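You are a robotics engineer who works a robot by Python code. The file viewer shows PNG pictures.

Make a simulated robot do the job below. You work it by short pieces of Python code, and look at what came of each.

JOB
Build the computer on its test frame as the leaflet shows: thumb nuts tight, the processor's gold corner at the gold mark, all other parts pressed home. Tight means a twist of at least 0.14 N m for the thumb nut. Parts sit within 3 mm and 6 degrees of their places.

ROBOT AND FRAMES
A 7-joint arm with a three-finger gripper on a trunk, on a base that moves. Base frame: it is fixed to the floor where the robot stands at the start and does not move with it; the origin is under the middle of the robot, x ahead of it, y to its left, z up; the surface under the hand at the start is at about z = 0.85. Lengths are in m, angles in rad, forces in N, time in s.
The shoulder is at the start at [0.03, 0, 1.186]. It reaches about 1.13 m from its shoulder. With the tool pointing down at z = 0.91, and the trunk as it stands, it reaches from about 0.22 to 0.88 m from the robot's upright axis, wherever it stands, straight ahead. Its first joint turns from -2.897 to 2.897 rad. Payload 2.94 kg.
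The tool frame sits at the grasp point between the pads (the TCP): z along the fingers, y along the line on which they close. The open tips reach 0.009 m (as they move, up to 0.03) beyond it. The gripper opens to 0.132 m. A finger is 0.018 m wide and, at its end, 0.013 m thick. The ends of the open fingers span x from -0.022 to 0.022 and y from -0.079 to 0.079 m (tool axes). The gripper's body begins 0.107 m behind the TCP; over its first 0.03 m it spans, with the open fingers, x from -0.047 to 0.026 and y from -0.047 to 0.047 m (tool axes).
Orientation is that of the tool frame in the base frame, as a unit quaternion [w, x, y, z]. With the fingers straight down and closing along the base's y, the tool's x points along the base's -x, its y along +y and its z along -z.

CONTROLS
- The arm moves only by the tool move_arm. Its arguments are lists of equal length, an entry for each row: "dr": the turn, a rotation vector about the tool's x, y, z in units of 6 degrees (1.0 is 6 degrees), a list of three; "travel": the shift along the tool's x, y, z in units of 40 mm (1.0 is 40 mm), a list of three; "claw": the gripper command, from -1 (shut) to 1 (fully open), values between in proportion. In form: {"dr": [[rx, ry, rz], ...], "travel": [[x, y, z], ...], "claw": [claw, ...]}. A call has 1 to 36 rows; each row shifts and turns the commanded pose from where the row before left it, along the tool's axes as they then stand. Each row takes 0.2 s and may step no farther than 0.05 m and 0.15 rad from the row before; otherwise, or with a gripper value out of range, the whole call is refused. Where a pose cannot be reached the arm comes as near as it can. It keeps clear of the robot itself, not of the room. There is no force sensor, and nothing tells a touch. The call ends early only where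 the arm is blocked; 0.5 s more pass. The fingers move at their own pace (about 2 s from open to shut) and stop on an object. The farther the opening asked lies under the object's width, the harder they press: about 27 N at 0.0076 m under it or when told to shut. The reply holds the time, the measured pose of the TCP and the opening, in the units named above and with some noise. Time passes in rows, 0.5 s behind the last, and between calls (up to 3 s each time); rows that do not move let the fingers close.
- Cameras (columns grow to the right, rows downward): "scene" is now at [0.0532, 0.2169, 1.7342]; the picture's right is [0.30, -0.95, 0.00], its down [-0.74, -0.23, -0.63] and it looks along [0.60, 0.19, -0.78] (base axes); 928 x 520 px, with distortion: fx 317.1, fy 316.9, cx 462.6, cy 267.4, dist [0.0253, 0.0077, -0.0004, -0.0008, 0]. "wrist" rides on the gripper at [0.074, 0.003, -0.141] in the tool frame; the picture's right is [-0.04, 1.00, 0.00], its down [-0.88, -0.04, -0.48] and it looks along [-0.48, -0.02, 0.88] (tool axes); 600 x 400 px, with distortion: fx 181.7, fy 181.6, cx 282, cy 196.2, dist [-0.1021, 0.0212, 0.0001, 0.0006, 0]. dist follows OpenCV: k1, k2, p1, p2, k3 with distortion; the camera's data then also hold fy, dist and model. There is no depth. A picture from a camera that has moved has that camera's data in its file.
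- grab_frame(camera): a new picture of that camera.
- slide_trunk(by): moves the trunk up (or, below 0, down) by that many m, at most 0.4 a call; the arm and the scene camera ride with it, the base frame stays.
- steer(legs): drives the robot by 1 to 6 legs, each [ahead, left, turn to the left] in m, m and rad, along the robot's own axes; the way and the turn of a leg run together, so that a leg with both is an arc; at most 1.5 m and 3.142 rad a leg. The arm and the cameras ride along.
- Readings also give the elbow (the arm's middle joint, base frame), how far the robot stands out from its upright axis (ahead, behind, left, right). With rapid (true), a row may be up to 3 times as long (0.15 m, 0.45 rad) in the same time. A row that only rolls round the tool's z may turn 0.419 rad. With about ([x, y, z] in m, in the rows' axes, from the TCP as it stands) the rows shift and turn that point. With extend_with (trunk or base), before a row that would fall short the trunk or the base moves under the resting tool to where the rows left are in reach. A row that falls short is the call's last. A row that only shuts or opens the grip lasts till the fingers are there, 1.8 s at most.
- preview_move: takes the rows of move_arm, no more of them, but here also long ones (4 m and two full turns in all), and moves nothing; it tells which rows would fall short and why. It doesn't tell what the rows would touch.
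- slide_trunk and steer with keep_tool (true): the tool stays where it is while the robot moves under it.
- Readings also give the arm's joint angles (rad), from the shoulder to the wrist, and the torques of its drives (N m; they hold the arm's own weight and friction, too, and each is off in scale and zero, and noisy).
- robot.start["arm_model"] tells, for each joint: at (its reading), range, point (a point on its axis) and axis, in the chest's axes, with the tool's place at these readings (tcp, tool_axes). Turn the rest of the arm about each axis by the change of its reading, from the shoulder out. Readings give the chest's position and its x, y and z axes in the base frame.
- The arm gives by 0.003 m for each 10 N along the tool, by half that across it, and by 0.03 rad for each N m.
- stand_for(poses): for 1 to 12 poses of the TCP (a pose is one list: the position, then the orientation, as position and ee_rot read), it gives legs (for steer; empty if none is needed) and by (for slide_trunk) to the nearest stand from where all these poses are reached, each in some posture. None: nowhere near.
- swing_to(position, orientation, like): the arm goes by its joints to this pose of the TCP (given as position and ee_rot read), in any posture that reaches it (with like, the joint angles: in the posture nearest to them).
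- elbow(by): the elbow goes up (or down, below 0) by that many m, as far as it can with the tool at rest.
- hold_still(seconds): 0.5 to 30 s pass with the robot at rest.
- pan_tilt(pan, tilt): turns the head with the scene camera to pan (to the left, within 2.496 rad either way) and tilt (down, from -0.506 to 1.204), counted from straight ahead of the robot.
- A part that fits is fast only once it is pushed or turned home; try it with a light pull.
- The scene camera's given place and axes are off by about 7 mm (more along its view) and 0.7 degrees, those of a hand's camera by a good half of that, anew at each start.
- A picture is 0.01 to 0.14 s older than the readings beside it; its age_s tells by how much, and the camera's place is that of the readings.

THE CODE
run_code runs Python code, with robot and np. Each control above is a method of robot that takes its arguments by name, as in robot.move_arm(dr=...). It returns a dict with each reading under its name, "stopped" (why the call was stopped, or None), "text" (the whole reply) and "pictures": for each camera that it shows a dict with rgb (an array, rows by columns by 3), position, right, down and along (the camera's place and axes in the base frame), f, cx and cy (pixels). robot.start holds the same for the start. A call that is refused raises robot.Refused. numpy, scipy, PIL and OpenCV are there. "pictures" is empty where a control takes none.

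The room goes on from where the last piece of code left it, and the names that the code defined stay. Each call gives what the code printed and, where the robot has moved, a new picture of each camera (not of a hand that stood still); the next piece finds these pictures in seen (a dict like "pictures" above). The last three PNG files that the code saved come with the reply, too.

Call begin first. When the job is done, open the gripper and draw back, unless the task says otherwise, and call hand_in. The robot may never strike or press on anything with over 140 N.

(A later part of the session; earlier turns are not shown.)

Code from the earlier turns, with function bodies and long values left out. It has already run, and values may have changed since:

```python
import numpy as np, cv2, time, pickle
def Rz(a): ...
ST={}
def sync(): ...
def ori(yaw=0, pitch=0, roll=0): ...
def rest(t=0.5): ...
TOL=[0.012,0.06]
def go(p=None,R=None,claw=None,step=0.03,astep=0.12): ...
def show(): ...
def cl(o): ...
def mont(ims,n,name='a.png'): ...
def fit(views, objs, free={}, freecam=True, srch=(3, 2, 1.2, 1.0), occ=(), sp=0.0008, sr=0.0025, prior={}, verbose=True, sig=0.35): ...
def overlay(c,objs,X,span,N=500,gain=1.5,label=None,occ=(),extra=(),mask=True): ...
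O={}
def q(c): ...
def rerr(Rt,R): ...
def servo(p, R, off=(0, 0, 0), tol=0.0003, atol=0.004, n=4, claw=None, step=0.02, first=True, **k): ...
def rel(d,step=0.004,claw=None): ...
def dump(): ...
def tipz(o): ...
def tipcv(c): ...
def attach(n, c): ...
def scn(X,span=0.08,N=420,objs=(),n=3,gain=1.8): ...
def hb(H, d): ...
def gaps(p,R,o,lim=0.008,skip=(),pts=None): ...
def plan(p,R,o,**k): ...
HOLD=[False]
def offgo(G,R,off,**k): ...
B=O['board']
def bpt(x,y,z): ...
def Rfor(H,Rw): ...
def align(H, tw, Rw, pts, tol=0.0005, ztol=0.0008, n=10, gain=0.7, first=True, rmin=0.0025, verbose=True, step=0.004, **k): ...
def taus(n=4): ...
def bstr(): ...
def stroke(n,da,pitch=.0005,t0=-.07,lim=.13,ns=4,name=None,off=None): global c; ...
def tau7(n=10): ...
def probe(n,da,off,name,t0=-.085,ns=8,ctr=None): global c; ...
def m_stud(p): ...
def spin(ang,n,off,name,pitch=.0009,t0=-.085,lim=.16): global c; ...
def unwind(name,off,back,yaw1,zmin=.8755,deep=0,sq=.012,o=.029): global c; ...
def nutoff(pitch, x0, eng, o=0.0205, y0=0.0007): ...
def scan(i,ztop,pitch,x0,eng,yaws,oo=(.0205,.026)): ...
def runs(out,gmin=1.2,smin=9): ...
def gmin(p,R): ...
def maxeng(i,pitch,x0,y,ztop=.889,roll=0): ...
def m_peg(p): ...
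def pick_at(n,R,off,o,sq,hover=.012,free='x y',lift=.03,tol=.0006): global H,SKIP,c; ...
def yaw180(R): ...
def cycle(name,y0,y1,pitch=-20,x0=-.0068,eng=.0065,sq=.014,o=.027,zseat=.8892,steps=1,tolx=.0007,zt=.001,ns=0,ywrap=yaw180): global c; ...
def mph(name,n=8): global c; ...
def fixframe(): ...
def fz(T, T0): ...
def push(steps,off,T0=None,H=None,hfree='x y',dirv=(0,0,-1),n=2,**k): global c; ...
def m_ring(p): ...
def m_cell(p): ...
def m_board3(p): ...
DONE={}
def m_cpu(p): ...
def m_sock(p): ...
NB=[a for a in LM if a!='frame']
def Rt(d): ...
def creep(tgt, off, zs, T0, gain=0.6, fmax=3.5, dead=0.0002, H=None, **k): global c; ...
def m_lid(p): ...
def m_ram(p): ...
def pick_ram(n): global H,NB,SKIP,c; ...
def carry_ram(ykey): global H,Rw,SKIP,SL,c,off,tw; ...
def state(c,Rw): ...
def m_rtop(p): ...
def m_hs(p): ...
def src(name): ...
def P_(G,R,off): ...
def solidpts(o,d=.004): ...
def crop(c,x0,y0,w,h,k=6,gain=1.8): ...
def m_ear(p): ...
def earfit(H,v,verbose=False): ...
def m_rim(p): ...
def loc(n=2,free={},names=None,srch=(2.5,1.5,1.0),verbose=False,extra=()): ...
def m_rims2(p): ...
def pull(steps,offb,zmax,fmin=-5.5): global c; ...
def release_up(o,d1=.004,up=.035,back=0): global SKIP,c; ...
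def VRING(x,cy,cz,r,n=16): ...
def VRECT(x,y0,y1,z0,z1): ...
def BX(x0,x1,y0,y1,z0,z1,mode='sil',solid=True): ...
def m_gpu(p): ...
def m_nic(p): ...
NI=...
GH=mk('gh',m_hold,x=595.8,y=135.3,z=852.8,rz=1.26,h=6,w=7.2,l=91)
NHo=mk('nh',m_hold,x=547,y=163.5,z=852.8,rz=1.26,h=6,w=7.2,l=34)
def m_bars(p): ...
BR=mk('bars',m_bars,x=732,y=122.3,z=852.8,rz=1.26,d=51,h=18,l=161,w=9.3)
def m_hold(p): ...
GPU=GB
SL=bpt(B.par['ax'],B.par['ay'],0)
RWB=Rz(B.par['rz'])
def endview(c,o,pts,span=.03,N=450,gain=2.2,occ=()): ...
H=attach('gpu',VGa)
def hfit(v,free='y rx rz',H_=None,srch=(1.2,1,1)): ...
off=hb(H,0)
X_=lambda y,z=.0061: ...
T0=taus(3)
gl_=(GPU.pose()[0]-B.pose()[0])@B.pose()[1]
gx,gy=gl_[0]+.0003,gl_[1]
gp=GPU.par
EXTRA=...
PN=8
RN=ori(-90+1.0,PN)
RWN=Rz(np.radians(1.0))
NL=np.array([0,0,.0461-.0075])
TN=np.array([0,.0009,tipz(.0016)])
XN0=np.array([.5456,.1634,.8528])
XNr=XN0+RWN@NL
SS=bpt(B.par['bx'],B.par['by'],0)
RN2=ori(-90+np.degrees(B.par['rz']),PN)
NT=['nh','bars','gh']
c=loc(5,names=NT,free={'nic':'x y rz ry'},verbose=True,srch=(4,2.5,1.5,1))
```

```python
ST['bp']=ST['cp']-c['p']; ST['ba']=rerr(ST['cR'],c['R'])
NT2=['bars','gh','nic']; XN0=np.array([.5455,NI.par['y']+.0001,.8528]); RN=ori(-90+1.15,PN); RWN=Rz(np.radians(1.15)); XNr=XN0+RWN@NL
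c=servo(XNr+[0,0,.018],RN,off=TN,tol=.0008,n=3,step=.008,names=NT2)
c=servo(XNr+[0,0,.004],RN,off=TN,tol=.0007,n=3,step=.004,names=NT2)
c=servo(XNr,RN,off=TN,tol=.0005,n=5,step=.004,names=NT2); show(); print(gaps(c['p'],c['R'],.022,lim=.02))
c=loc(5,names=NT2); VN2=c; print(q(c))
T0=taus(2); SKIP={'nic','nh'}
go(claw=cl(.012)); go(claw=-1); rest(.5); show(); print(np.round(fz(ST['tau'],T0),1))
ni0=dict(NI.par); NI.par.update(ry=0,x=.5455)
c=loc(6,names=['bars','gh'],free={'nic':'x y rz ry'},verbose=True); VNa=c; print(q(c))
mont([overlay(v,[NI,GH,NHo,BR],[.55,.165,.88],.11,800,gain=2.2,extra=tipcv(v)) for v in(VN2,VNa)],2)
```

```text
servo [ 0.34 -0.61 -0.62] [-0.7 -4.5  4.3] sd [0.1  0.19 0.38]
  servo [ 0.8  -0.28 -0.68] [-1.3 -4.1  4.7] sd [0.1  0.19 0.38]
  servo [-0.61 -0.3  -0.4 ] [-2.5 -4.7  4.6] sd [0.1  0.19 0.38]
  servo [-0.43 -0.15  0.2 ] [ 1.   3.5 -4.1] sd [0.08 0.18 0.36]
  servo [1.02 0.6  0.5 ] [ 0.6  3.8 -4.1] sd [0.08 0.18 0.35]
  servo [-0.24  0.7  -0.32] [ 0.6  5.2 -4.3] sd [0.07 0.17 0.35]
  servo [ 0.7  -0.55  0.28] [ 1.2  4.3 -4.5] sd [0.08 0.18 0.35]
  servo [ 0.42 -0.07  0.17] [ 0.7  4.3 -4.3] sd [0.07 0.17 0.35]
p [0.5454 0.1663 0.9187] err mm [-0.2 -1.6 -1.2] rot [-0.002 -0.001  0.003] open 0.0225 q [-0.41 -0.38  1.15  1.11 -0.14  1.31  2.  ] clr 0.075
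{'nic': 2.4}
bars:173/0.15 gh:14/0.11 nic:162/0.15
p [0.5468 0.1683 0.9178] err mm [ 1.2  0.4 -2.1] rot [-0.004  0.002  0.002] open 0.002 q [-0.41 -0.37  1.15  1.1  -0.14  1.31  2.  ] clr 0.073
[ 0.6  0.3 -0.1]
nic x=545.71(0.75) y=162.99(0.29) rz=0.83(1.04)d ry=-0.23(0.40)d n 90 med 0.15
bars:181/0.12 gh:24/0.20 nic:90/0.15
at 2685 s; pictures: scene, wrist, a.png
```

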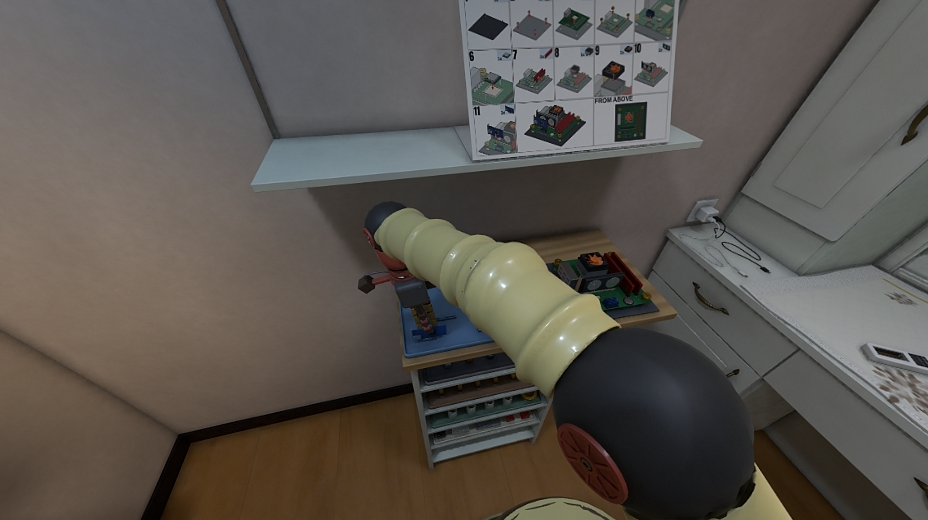

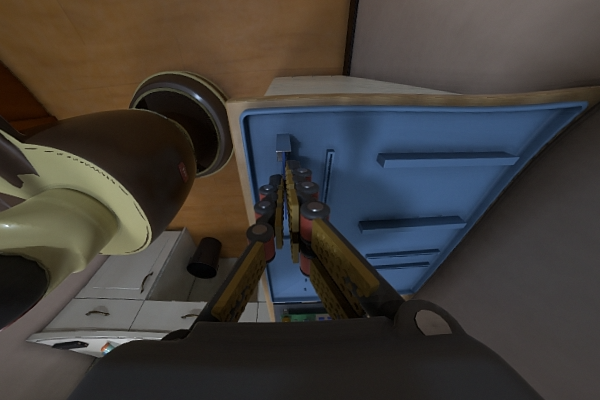

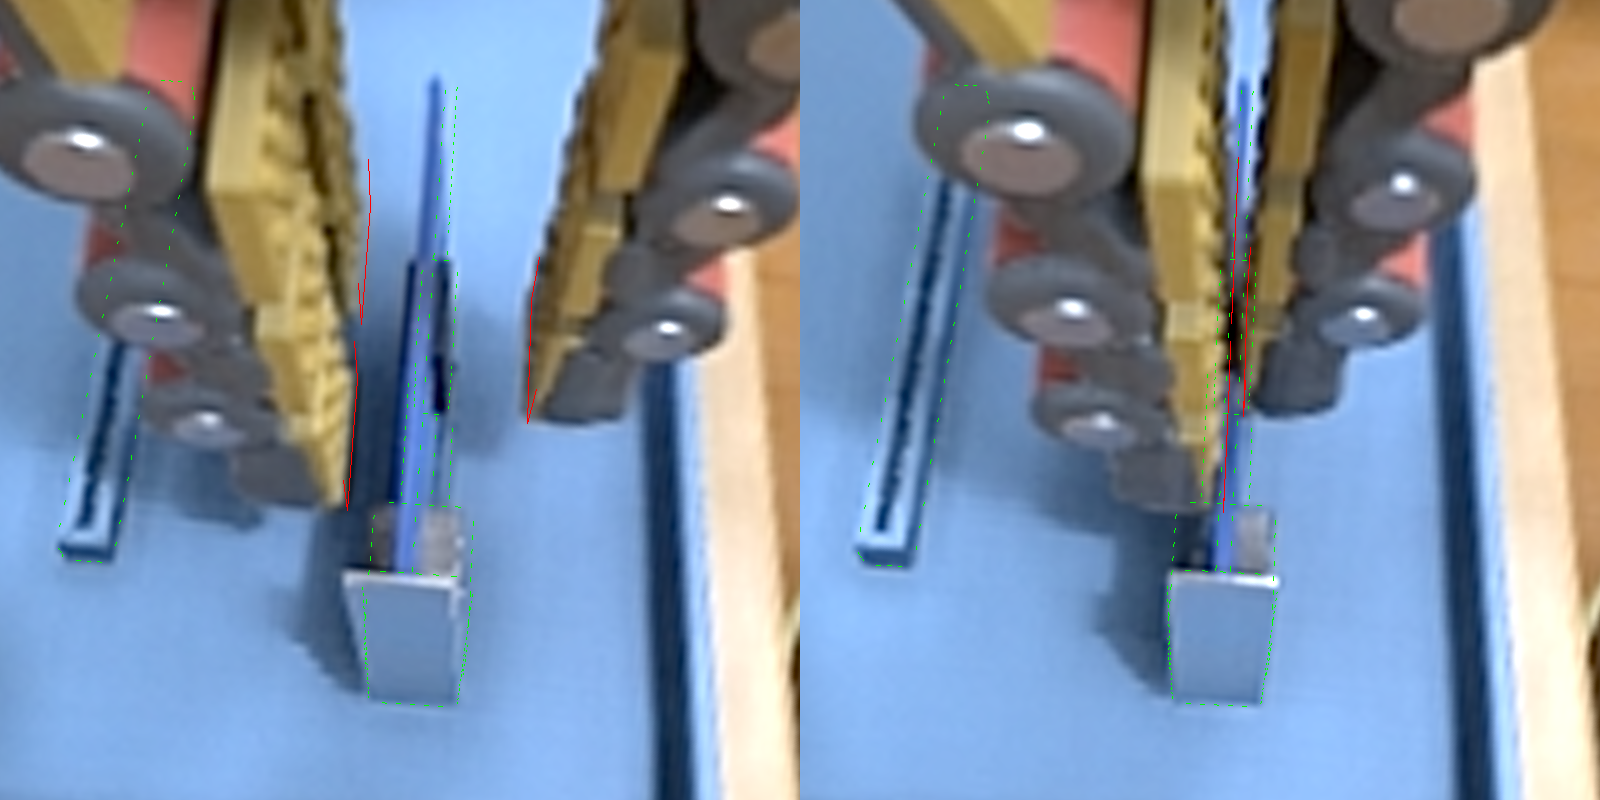

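```python
ty=np.degrees(np.arctan2(-VNa['R'][0,0],VNa['R'][1,0])); print('tool yaw',ty)
NI.par.update(rz=np.radians(ty)); c=VNa; fit([c],[NI],{'nic':'x y ry'},freecam=False,srch=(1.2,1,1))
H=attach('nic',VNa); print(H); nic0=dict(NI.par); NI.par['z']=0; HOLD[0]=True
ST['bp']=ST['cp']-c['p']; ST['ba']=rerr(ST['cR'],c['R'])
for d in(.003,.003,.004,.005): rel([0,0,d],step=.003); print(np.round(fz(ST['tau'],T0),1),ST['open'])
rel([-.016,0,.005],step=.005); c=loc(6,names=['bars','gh']); VNc=c; show()
for v in(VNa,VNc): hfit(v,'x y rx')
t,R=NHo.pose(); tn=np.array([nic0['x'],nic0['y'],.8588])
mont([overlay(VNc,[NHo],t+R@[0,.005,.006],.04,550,gain=2.2,extra=[(np.array([tn+R@[0,k,0]]),'red') for k in(-.0145,0,.0145)])]+sum([endview(v,H,[(0,.037,.03)],.035,550) for v in(VNa,VNc)],[]),3)
```

```text
tool yaw 1.3465821746140891
nic x=546.02(0.23) y=162.97(0.19) ry=-0.16(0.39)d n 87 med 0.15
nic_h x=4.73 y=0.85 z=65.29 rx=0.00d ry=0.00d rz=0.00d t=1.60 y0=-39.78 y1=37.47 zb=8.36 zt=46.11 bw=11.97 bb=8.00 bt=51.71 cw=4.85 c0=-15.86 c1=0.01 cb=20.15 ct=35.53 pw=12.64 p0=19.82 pb=16.69 pt=31.82 tl=29.00
[ 0.7  0.4 -1.4] 0.002
[0.6 0.1 0.4] 0.002
[ 0.6  0.2 -0.1] 0.002
[ 0.2  0.8 -0.3] 0.002
p [0.5306 0.1666 0.9391] err mm [ 0.9 -1.3 -0.8] rot [-0.003  0.     0.002] open 0.002 q [-0.43 -0.43  1.16  1.1  -0.14  1.35  2.  ] clr 0.088
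nic_h x=4.74(0.18) y=0.85(0.26) rx=0.00(0.40)d n 87 med 0.16
nic_h x=4.76(0.18) y=0.80(0.26) rx=0.07(0.40)d n 87 med 0.13
at 2689 s; pictures: scene, wrist, a.png
```

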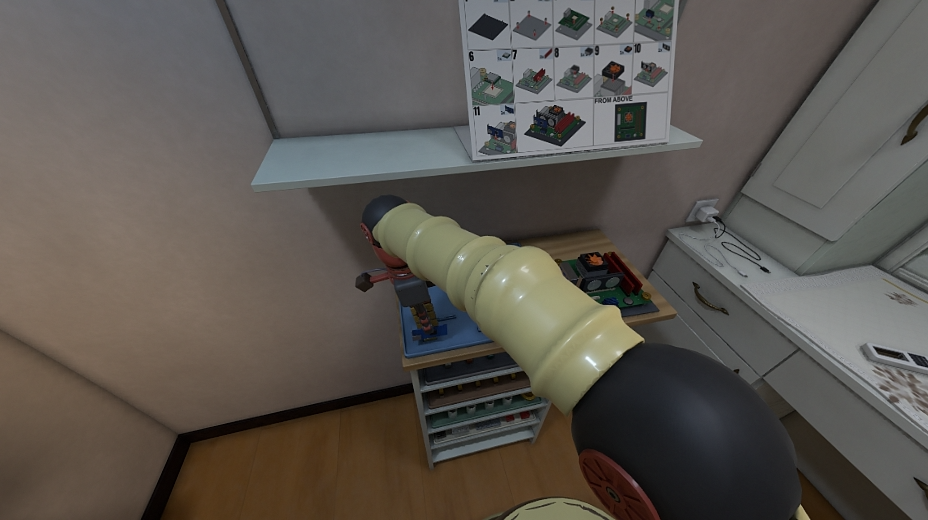

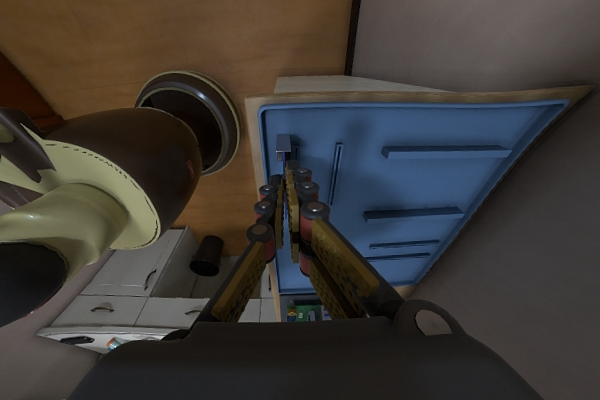

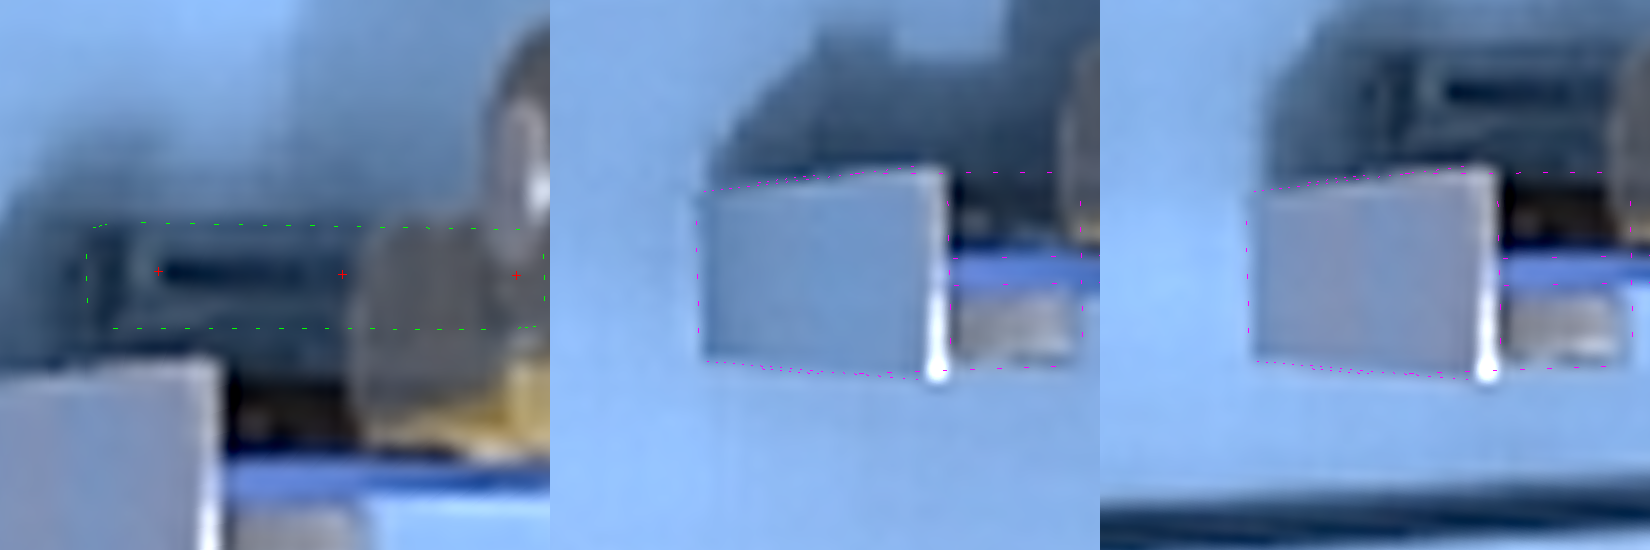

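```python
SKIP=set(); off=hb(H,0); HP=solidpts(H); R_=Rfor(H,RWB)
ST['bp']=ST['cp']-c['p']; ST['ba']=rerr(ST['cR'],c['R'])
for G in([.545,.16,.92],[.55,-.2,.92],[.555,SS[1],.92],[.555,SS[1],.903],[SS[0]-.001,SS[1],.903],[SS[0],SS[1],.885]):
    p_=P_(G,R_,off); print(np.round(G,3),gaps(p_,R_,.002,lim=.02,pts=HP),end=' '); plan(p_,R_,.002,lim=.02)
offgo([.54,.16,.92],R_,off,step=.015)
offgo([.552,SS[1],.92],R_,off,step=.025); show()
ST['bp']=np.zeros(3); ST['ba']=np.zeros(3); c=loc(3,names=NB,srch=(4,2.5,1.5,1)); ST['bp']=ST['cp']-c['p']; ST['ba']=rerr(ST['cR'],c['R']); print(q(c),c['p']-ST['p'])
offgo([SS[0]-.015,SS[1],.903],R_,off,step=.008); show()
c=loc(6,names=NB); VNd=c; print(q(c)); hfit(c,'x y rx')
X_=lambda y,z=.0061: bpt(B.par['bx'],B.par['by']+y,z)
mont([overlay(c,[B,H],SS+[0,0,.02],.17,700,gain=1.8),overlay(c,[B],X_(.005),.04,700,gain=1.5,extra=[(X_(k)[None],'red') for k in(-.0145,0,.0145)])],2)
```

```text
[0.545 0.16  0.92 ] {} gaps {} shelf 0.072 q [-0.41 -0.36  1.09  1.02 -0.13  1.45  1.99]
[ 0.55 -0.2   0.92] {} gaps {} shelf 0.075 q [ 0.31 -0.41  1.14  1.01 -0.14  1.36  1.28]
[ 0.555 -0.26   0.92 ] {} gaps {} shelf 0.071 q [ 0.42 -0.34  1.15  0.91 -0.13  1.37  1.17]
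[ 0.555 -0.26   0.903] {'board': 14.0} gaps {'board': 19.4} shelf 0.071 q [ 0.42 -0.34  1.17  0.92 -0.13  1.34  1.18]
[ 0.568 -0.26   0.903] {'board': 11.9} gaps {'board': 8.3} shelf 0.058 q [ 0.41 -0.3   1.15  0.89 -0.13  1.34  1.19]
[ 0.569 -0.26   0.885] {'frame': 16.2, 'board': 3.6} gaps {'board': 4.1} shelf 0.057 q [ 0.41 -0.3   1.18  0.9  -0.14  1.31  1.19]
p [ 0.5502 -0.2568  0.9871] err mm [-0.7 -2.5  0.1] rot [0.002 0.001 0.002] open 0.002 q [ 0.43 -0.32  1.04  1.02 -0.13  1.34  1.17] clr 0.075
board:291/0.21 [-0.0009 -0.0002  0.0003]
p [ 0.5554 -0.2533  0.9687] err mm [ 0.5 -0.8  0.8] rot [0.005 0.001 0.   ] open 0.002 q [ 0.42 -0.32  1.09  1.   -0.13  1.31  1.18] clr 0.069
board:251/0.20
nic_h x=4.79(0.18) y=0.88(0.26) rx=-0.04(0.40)d n 85 med 0.12
at 2696 s; pictures: scene, wrist, a.png
```

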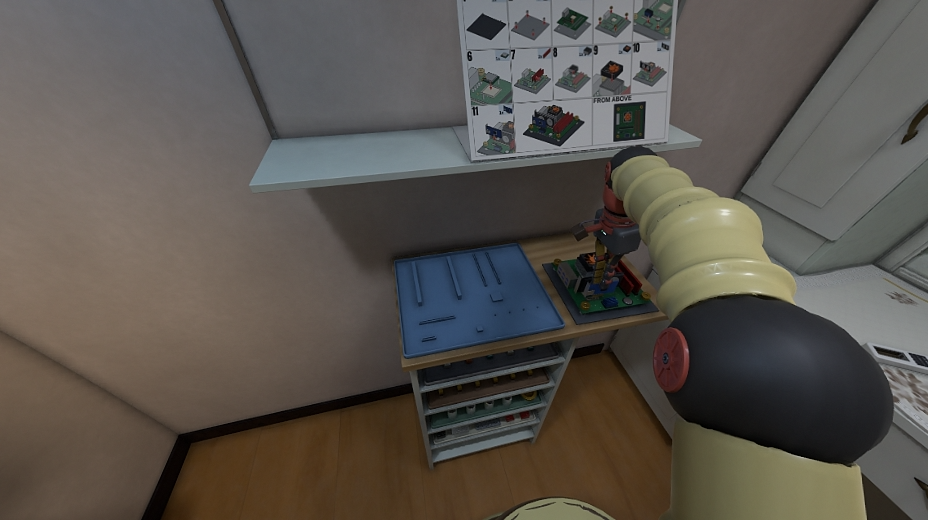

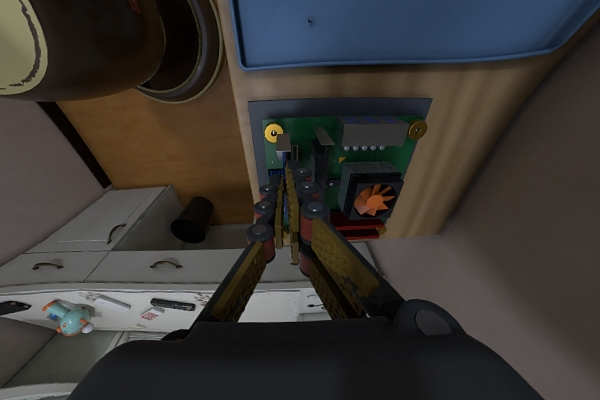

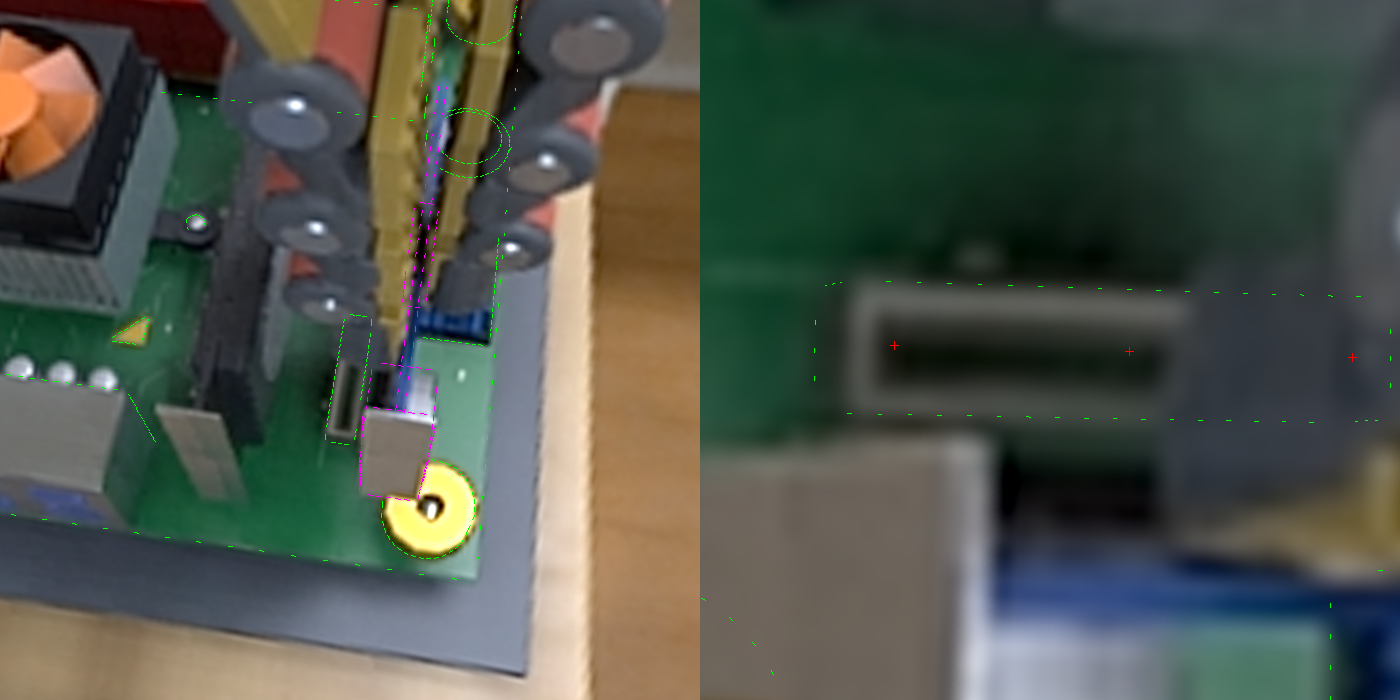

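```python
ST['bp']=ST['cp']-c['p']; ST['ba']=rerr(ST['cR'],c['R'])
PTS=[[0,.0145,0],[0,-.0145,0],[0,0,0]]
c=align(H,SS+[-.001,0,.025],RWB,PTS,tol=.0007,n=4,names=NB); T0=taus(2)
c=align(H,SS+[-.0008,0,.016],RWB,PTS,tol=.0007,n=4,names=NB,step=.003); print(np.round(fz(ST['tau'],T0),1))
c=align(H,SS+[0,0,.0088],RWB,PTS,tol=.0004,ztol=.0007,n=10,names=NB,step=.003); show(); print(np.round(fz(ST['tau'],T0),1))
c=loc(5,names=NB); print(q(c),gaps(c['p'],c['R'],.002,lim=.02)); t,Rb=H.wpose(c); print((t-SS)*1000,np.degrees(rerr(Rb,RWB)))
mont([overlay(c,[B,H],SS+[0.005,0,.04],.10,700,gain=2.0),scn(SS+[0,0,.02],.16,700)],2)
```

```text
align [ 0.72 -0.17  1.28] [ 4.  -4.7  2.1] max xy 0.77 z 1.34
  align [ 0.5  -0.39  0.94] [ 3.9 -4.5  2.4] max xy 0.66 z 1.00
  align [ 0.31 -0.19 -0.93] [-3.8  7.5  1.8] max xy 0.38 z 0.98
  align [-0.42  0.47  0.09] [-1.8 -2.4  2. ] max xy 0.65 z 0.11
  align [0.86 0.56 0.48] [-1.4 -1.   2.9] max xy 1.06 z 0.50
  align [-0.63  0.2  -0.22] [-2.  -1.1  2.7] max xy 0.71 z 0.25
  align [ 0.24 -0.17 -0.12] [-2.5 -1.4 -7.5] max xy 0.39 z 0.16
[-0.2  0.7  0.6]
  align [ 0.03 -0.99 -0.31] [-0.6  5.8  2.2] max xy 0.99 z 0.32
  align [-0.95  1.17 -0.06] [6.9 2.5 2.4] max xy 1.53 z 0.16
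  align [ 0.9  -0.39 -0.86] [-1.5  3.8  1. ] max xy 1.00 z 0.88
  align [ 0.59 -0.35  0.91] [-3.6 -6.6  3. ] max xy 0.72 z 0.96
  align [ 0.26 -0.18 -0.02] [-2.8 -0.3  2.3] max xy 0.34 z 0.06
p [ 0.5686 -0.2559  0.9498] err mm [-1.3 -2.4 -0.3] rot [ 0.007  0.005 -0.005] open 0.002 q [ 0.41 -0.28  1.09  1.   -0.13  1.28  1.19] clr 0.056
[ 0.1 -0.1 -0.9]
board:249/0.22 {'board': 4.3}
[-0.2276  0.19    8.7968] [ 0.1626  0.0116 -0.1333]
at 2705 s; pictures: scene, wrist, a.png
```

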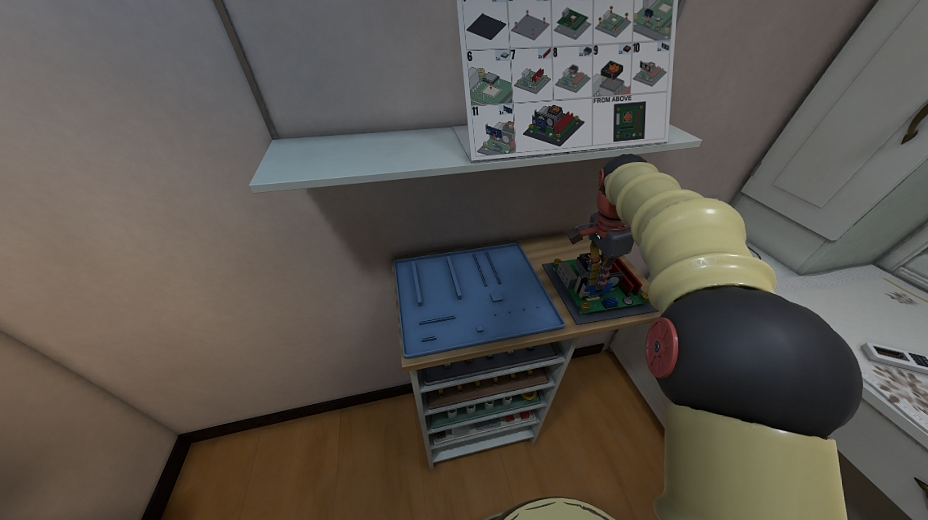

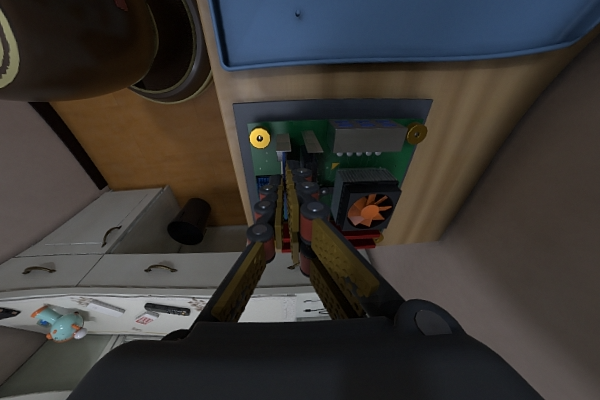

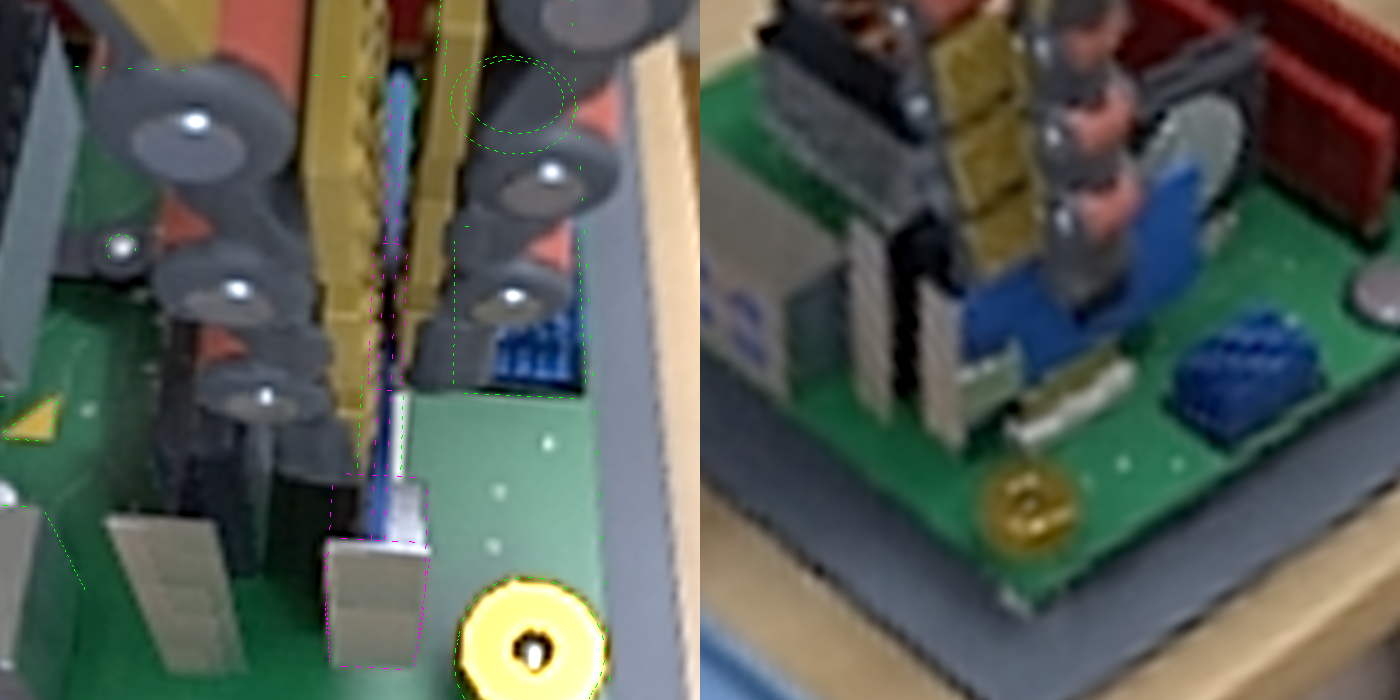

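```python
T0=taus(3); TOL[0]=.03; SKIP={'board'}
ok=creep(SS,off,[.001]*10,T0,fmax=4.0,H=H,names=NB); print(ok)
```

```text
err [ 0.29 -0.02] z 882.68 F [-0.6  0.3  0.5] o 0.002 [ 0.05 -0.  ]
err [-0.77 -0.05] z 881.99 F [-0.7  0.3 -0.1] o 0.002 [0.04 0.06]
err [0.33 0.5 ] z 880.79 F [-0.4  0.   0.8] o 0.002 [0.04 0.02]
err [0.17 0.21] z 879.87 F [-0.   0.6  0.7] o 0.002 [0.04 0.01]
err [0.16 0.03] z 879.19 F [-0.3  0.5  0.3] o 0.002 [0.08 0.01]
err [ 0.5  -0.39] z 877.78 F [-0.1  0.6  0.3] o 0.002 [ 0.05 -0.  ]
err [ 0.5  -0.28] z 876.40 F [-1.1  0.2  0.5] o 0.002 [0.06 0.01]
err [ 0.67 -0.15] z 876.34 F [-1.5  0.8  2.1] o 0.002 [ 0.03 -0.01]
err [ 0.49 -0.53] z 874.60 F [ 1.1  0.4 -1.1] o 0.002 [0.02 0.01]
err [ 0.6  -0.58] z 874.54 F [ 2.  -1.2  0.5] o 0.002 [ 0.03 -0.  ]
True
at 2711 s; pictures: scene, wrist
```

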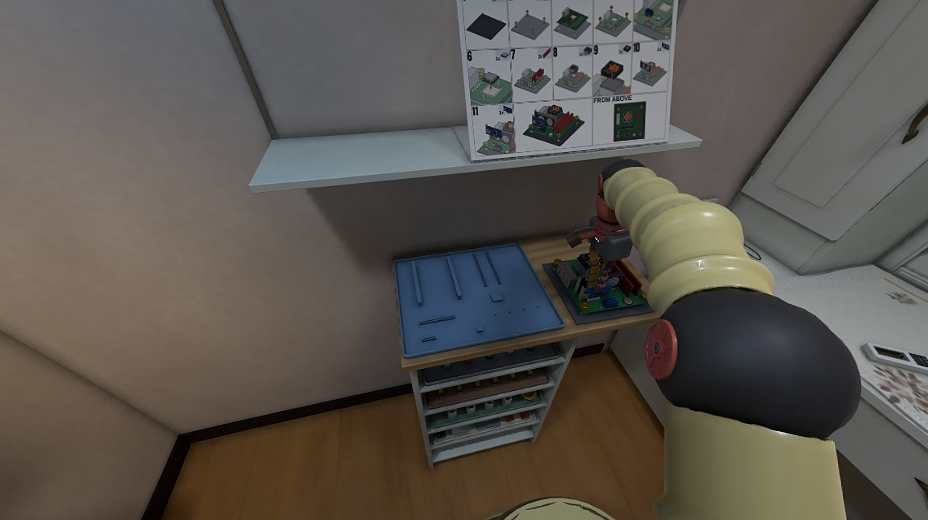

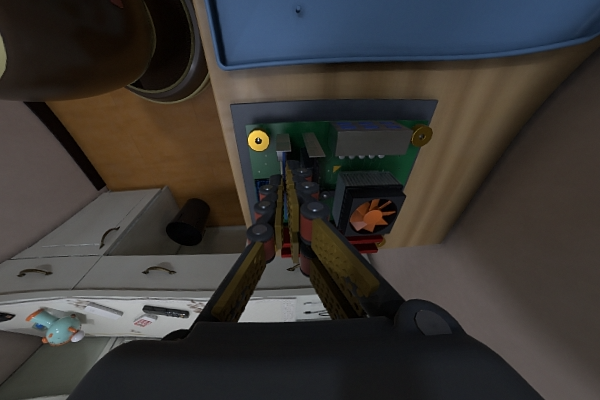

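```python
c=push([.001,.0015,.0015,.0015,.0015,.0015],off,T0,H,hfree='x y z',n=3,names=NB)
mont([overlay(c,[B,H],SS+[0.005,0,.04],.10,700,gain=2.0),scn(SS+[0,0,.02],.16,700)],2)
```

```text
cmd 1.0 [ 569.7  -260.3   874.62] F [ 1.9 -1.2  0.5] o 0.002 [-0.08 -0.    0.4 ]
cmd 2.5 [ 569.73 -260.35  874.59] F [ 1.2 -1.5  4.9] o 0.002 [-0.05 -0.    0.36]
cmd 4.0 [ 569.85 -260.37  874.44] F [ 0.9 -1.4  8.1] o 0.002 [-0.12  0.    0.58]
cmd 5.5 [ 569.88 -260.46  874.55] F [ 2.1 -2.1 10.5] o 0.002 [ 0.04 -0.02  0.06]
cmd 7.0 [ 570.03 -260.43  874.47] F [ 0.3 -1.5 10.8] o 0.002 [-0.07 -0.02  0.46]
cmd 8.5 [ 570.04 -260.46  874.4 ] F [-0.7  1.  15.5] o 0.002 [-0.16 -0.04  0.68]
at 2713 s; pictures: scene, wrist, a.png
```

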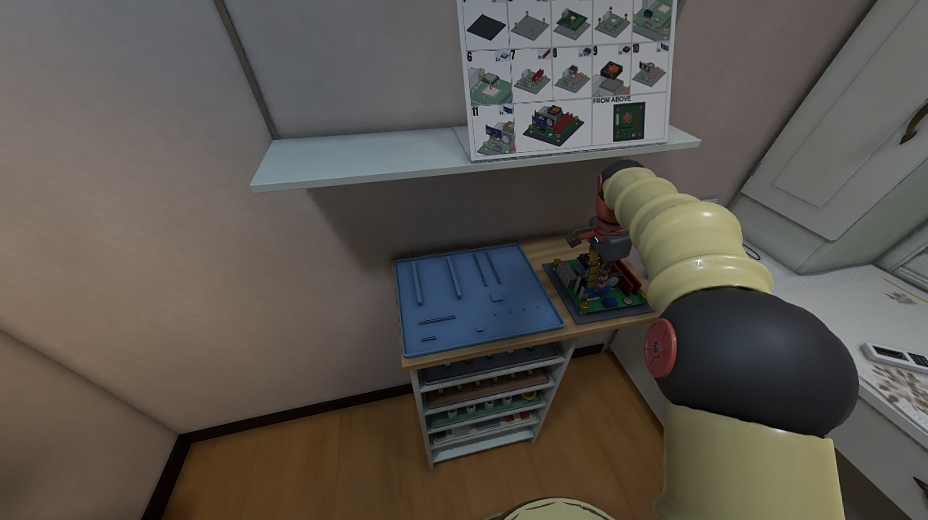

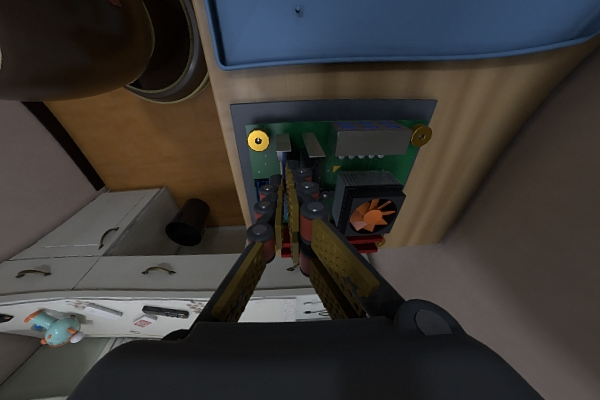

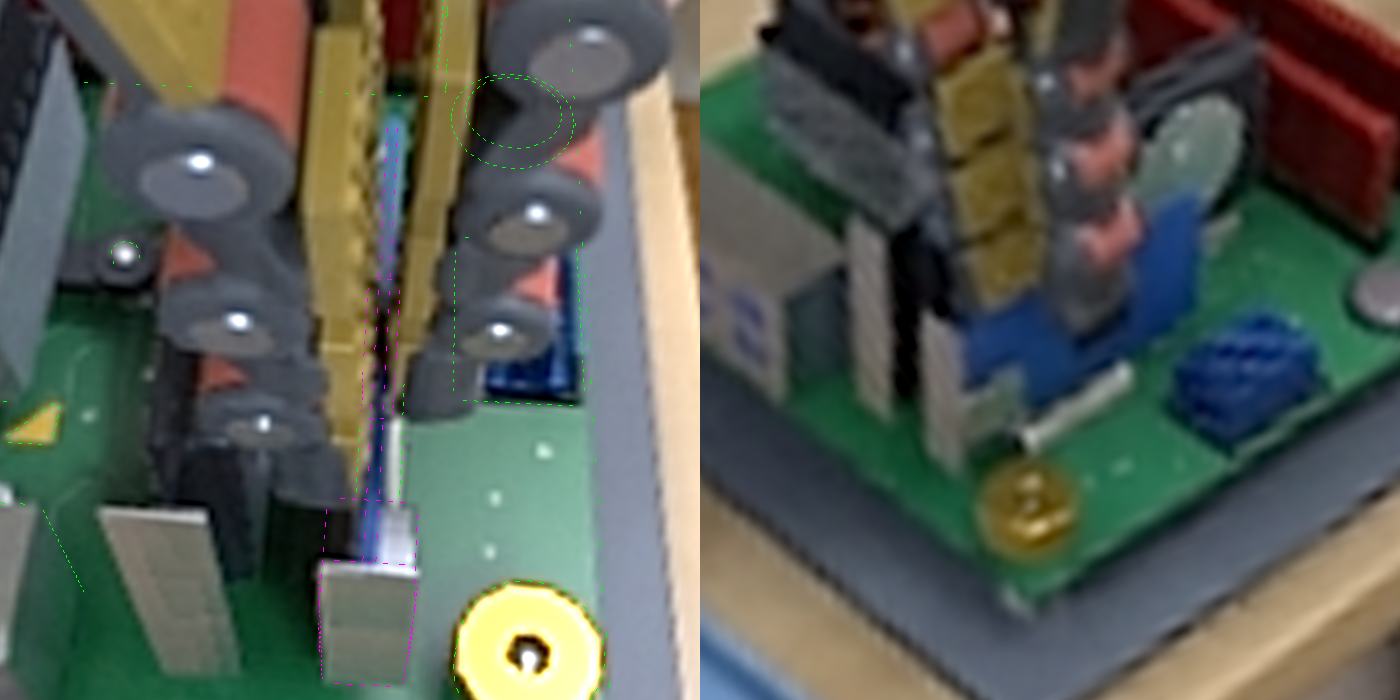

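```python
c=push([.0012],off,T0,H,hfree='x y z',n=3,names=NB)
tot=pull([.004,.004,.002,.001,.001,.001,.001,.001,.001,.001],off,.8765,fmin=-4.5)
```

```text
cmd 1.2 [ 570.04 -260.45  874.4 ] F [-2.1 -1.1 19. ] o 0.002 [-0.17 -0.03  0.78]
4.0 [ 569.96 -260.42  874.51] top [ 569.92 -260.53  874.17] F [-1.7 -2.7 12.3]
8.0 [ 569.88 -260.36  874.41] top [ 569.84 -260.33  874.41] F [ 0.4 -1.9  4.8]
10.0 [ 569.79 -260.33  874.5 ] top [ 569.76 -260.33  874.45] F [ 2.3 -2.1 -0.3]
11.0 [ 569.81 -260.31  874.48] top [ 569.85 -260.58  873.73] F [ 2.  -4.6 -0.5]
12.0 [ 569.79 -260.32  874.51] top [ 569.78 -260.37  874.26] F [ 2.8 -4.1 -2.9]
13.0 [ 569.89 -260.35  874.22] top [ 569.91 -260.5   873.72] F [ 3.1 -4.9 -5.3]
at 2717 s; pictures: scene, wrist
```

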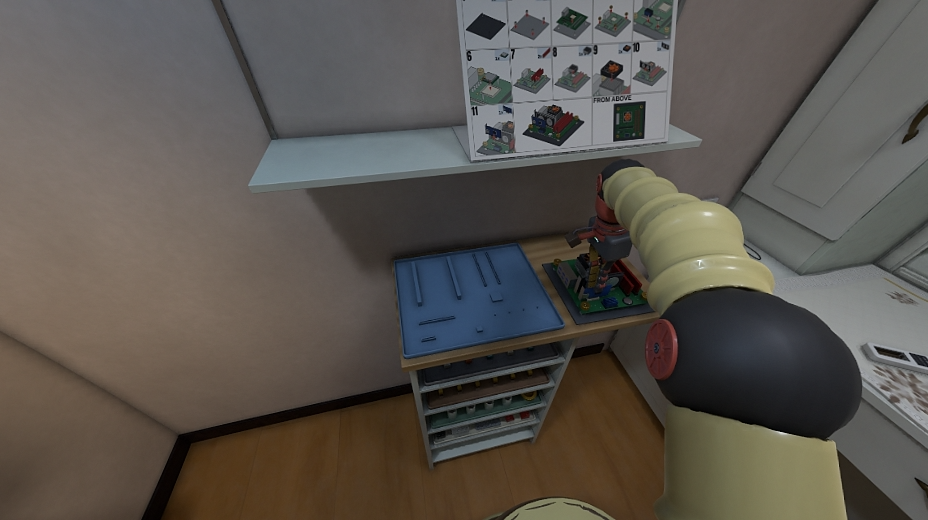

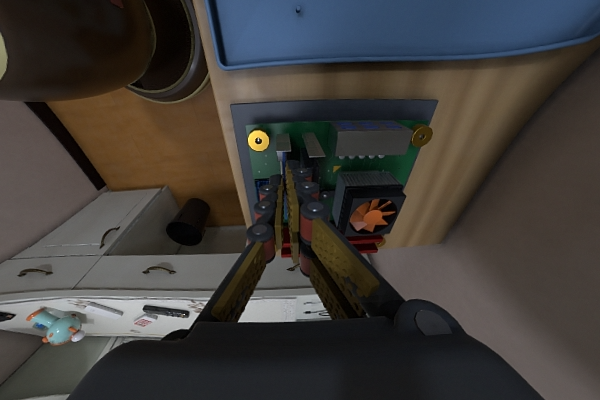

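```python
c=push([.004,.004,.003,.002],off,T0,H,hfree='x y z',n=2,names=NB)
c=push([-.005,-.004],off,T0,H,hfree='x y z',n=2,names=NB)
p0=c['p']+c['R']@TN
go(claw=cl(.0058)); rest(.5); HOLD[0]=False; show()
NI.par.update(x=SS[0]+.0003,y=SS[1]-.0002,z=.8748,rz=B.par['rz'],ry=0); SKIP={'board','nic'}
for dz in(.002,.003,.003,.004,.005,.006):
    c=loc(2,names=NB); x=c['p']+c['R']@TN; e=(p0-x)[:2]*[1,0]; print(np.round((x-p0)*1000,2),np.round(fz(ST['tau'],T0),1))
    rel([e[0]*.6 if abs(e[0])>.0005 else 0,0,dz],step=.003)
rel([-.003,0,.02],step=.005); TOL[0]=.012; SKIP=set(); sync(); show()
c=loc(5,free={'nic':'x y rz ry'},names=NB,verbose=True); VNe=c; ST['bp']=ST['cp']-c['p']; ST['ba']=rerr(ST['cR'],c['R'])
mont([overlay(c,[B,NI],SS+[0.01,0,.02],.15,700,gain=1.8),scn(SL+[0,0,.02],.22,700)],2)
```

```text
cmd 4.0 [ 569.87 -260.39  874.49] F [ 2.4 -2.2  0.5] o 0.002 [0.01 0.01 0.12]
cmd 8.0 [ 569.97 -260.33  874.37] F [ 0.5 -2.9  8.4] o 0.002 [-0.07  0.    0.44]
cmd 11.0 [ 570.03 -260.39  874.3 ] F [ 0.  -1.2 14.5] o 0.002 [-0.1  -0.03  0.53]
cmd 13.0 [ 570.19 -260.43  874.07] F [-1.7 -3.1 17.9] o 0.002 [-0.12 -0.05  0.65]
cmd -5.0 [ 570.   -260.39  874.29] F [-0.4 -1.6  9.3] o 0.002 [-0.11 -0.02  0.61]
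cmd -9.0 [ 569.92 -260.4   874.28] F [ 4.2 -2.3  1.5] o 0.002 [-0.05  0.01  0.33]
p [ 0.5684 -0.2548  0.941 ] err mm [-0.4 -1.6  1.6] rot [ 0.     0.001 -0.002] open 0.0059 q [ 0.41 -0.29  1.1   1.02 -0.14  1.25  1.2 ] clr 0.057
[-1.91  0.54  0.7 ] [-1.4 -1.3  3.8]
[-1.14  0.57  0.87] [-2.5 -0.7 -0.6]
[-0.82  0.54  1.01] [-3.3 -0.6 -3.4]
[-0.05  1.22  7.  ] [-2.2 -0.4 -0.6]
[ 1.2   1.41 12.24] [-0.9  0.1  1. ]
[ 0.11  1.   16.93] [ 0.3  0.5 -0.1]
p [ 0.5671 -0.2552  0.984 ] err mm [0. 0. 0.] rot [0. 0. 0.] open 0.0064 q [ 0.41 -0.28  1.03  0.99 -0.13  1.33  1.18] clr 0.058
nic x=568.76(0.27) y=-260.24(0.24) rz=-0.89(0.20)d ry=0.37(0.46)d n 126 med 0.17
at 2727 s; pictures: scene, wrist, a.png
```

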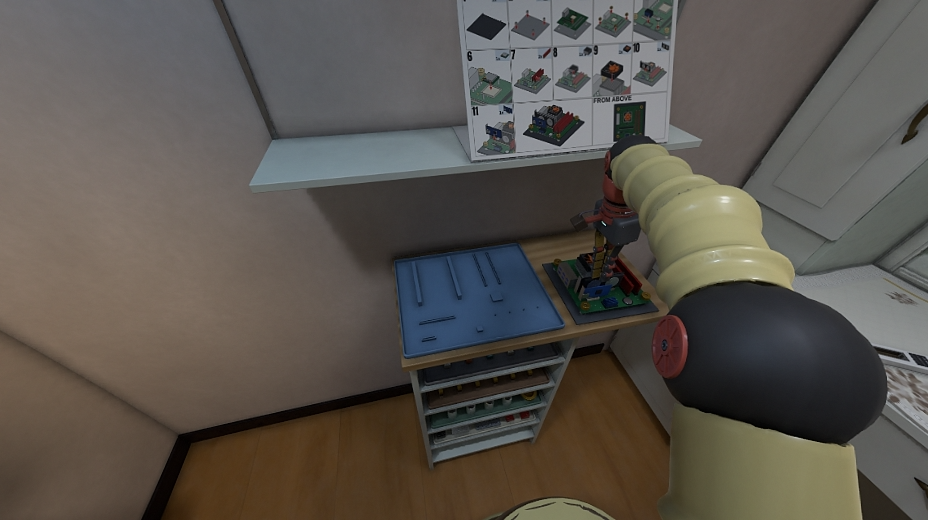

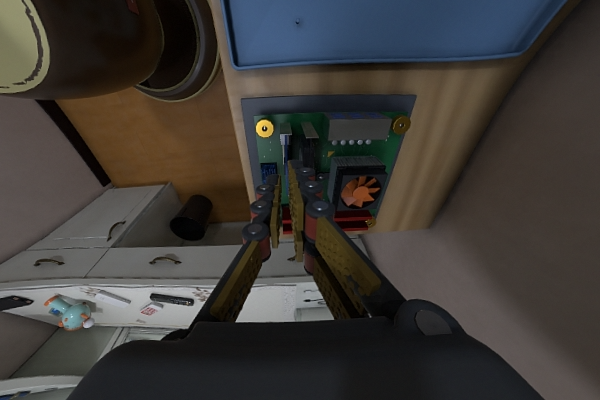

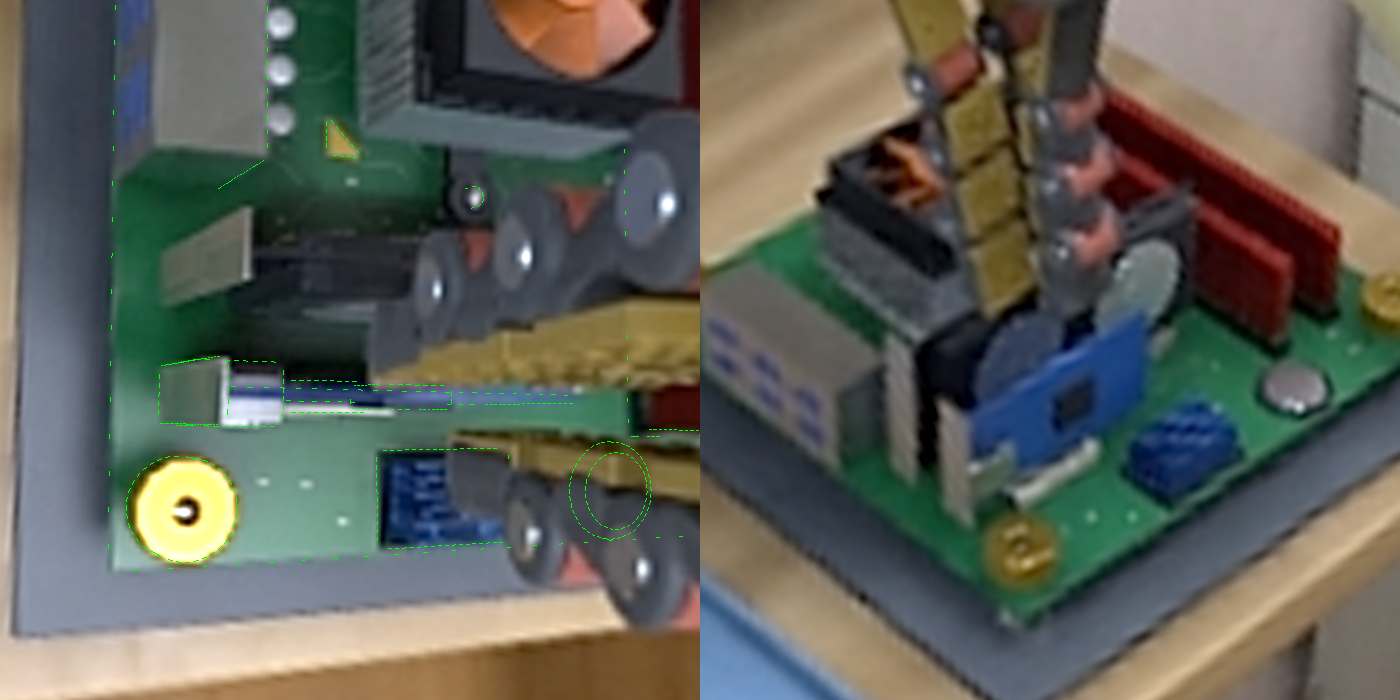

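```python
RP=ori(-90+np.degrees(B.par['rz']),0); TP=np.array([0,.0074,tipz(0)])
NT_=NI.pose()[0]+[0.0003,0,NI.par['zt']]; print(NT_)
plan(P_(NT_,RP,TP),RP,0,lim=.02)
go(claw=-1); rest(.5)
offgo(NT_+[0,0,.02],RP,TP,step=.008)
c=servo(NT_+[0,0,.004],RP,off=TP,tol=.0006,n=4,step=.004,names=NB); show()
T0=taus(3); TOL[0]=.03; SKIP={'nic','board'}
ok=creep(NT_,TP,[.0012]*6,T0,fmax=4,names=NB); print(ok)
mont([overlay(c,[B,NI],SS+[0.0,0,.04],.12,700,gain=1.8,extra=tipcv(c)),scn(SS+[0,0,.03],.16,700)],2)
```

```text
[ 0.5691 -0.2602  0.9209]
gaps {'board': 11.7, 'nic': 0.0} shelf 0.064 q [ 0.48 -0.22  1.05  0.98 -0.    1.33  1.09]
  servo [-1.28  0.39  0.87] [1.7 0.3 0.8] sd [0.2  0.19 0.31]
  servo [ 0.33 -0.72 -0.05] [ 1.1  0.4 -0.1] sd [0.19 0.18 0.29]
  servo [ 0.35 -0.66 -0.17] [1.  0.3 0.5] sd [0.19 0.18 0.28]
  servo [0.46 0.98 0.4 ] [2.4 0.8 0.2] sd [0.19 0.18 0.29]
  servo [ 0.95 -0.74 -0.04] [2.1 1.  1.1] sd [0.19 0.18 0.29]
p [ 0.561  -0.2615  0.9525] err mm [-1.6 -1.3 -1.6] rot [-0.003  0.    -0.002] open 0.0001 q [ 0.48 -0.24  1.07  0.97  0.    1.35  1.08] clr 0.065
err [0.29 0.16] z 924.69 F [ 0.   0.1 -0. ] o 0.0001 
err [-0.53 -0.16] z 923.77 F [-0.5  0.2  0.5] o 0.0001 
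err [0.69 0.21] z 921.96 F [0.1 0.2 0.3] o 0.0001 
err [-0.24 -0.06] z 920.89 F [-0.3  0.2  0.5] o 0.0001 
err [-0.2  -0.04] z 920.83 F [-0.8  1.1  4.2] o 0.0001 
False
at 2736 s; pictures: scene, wrist, a.png
```

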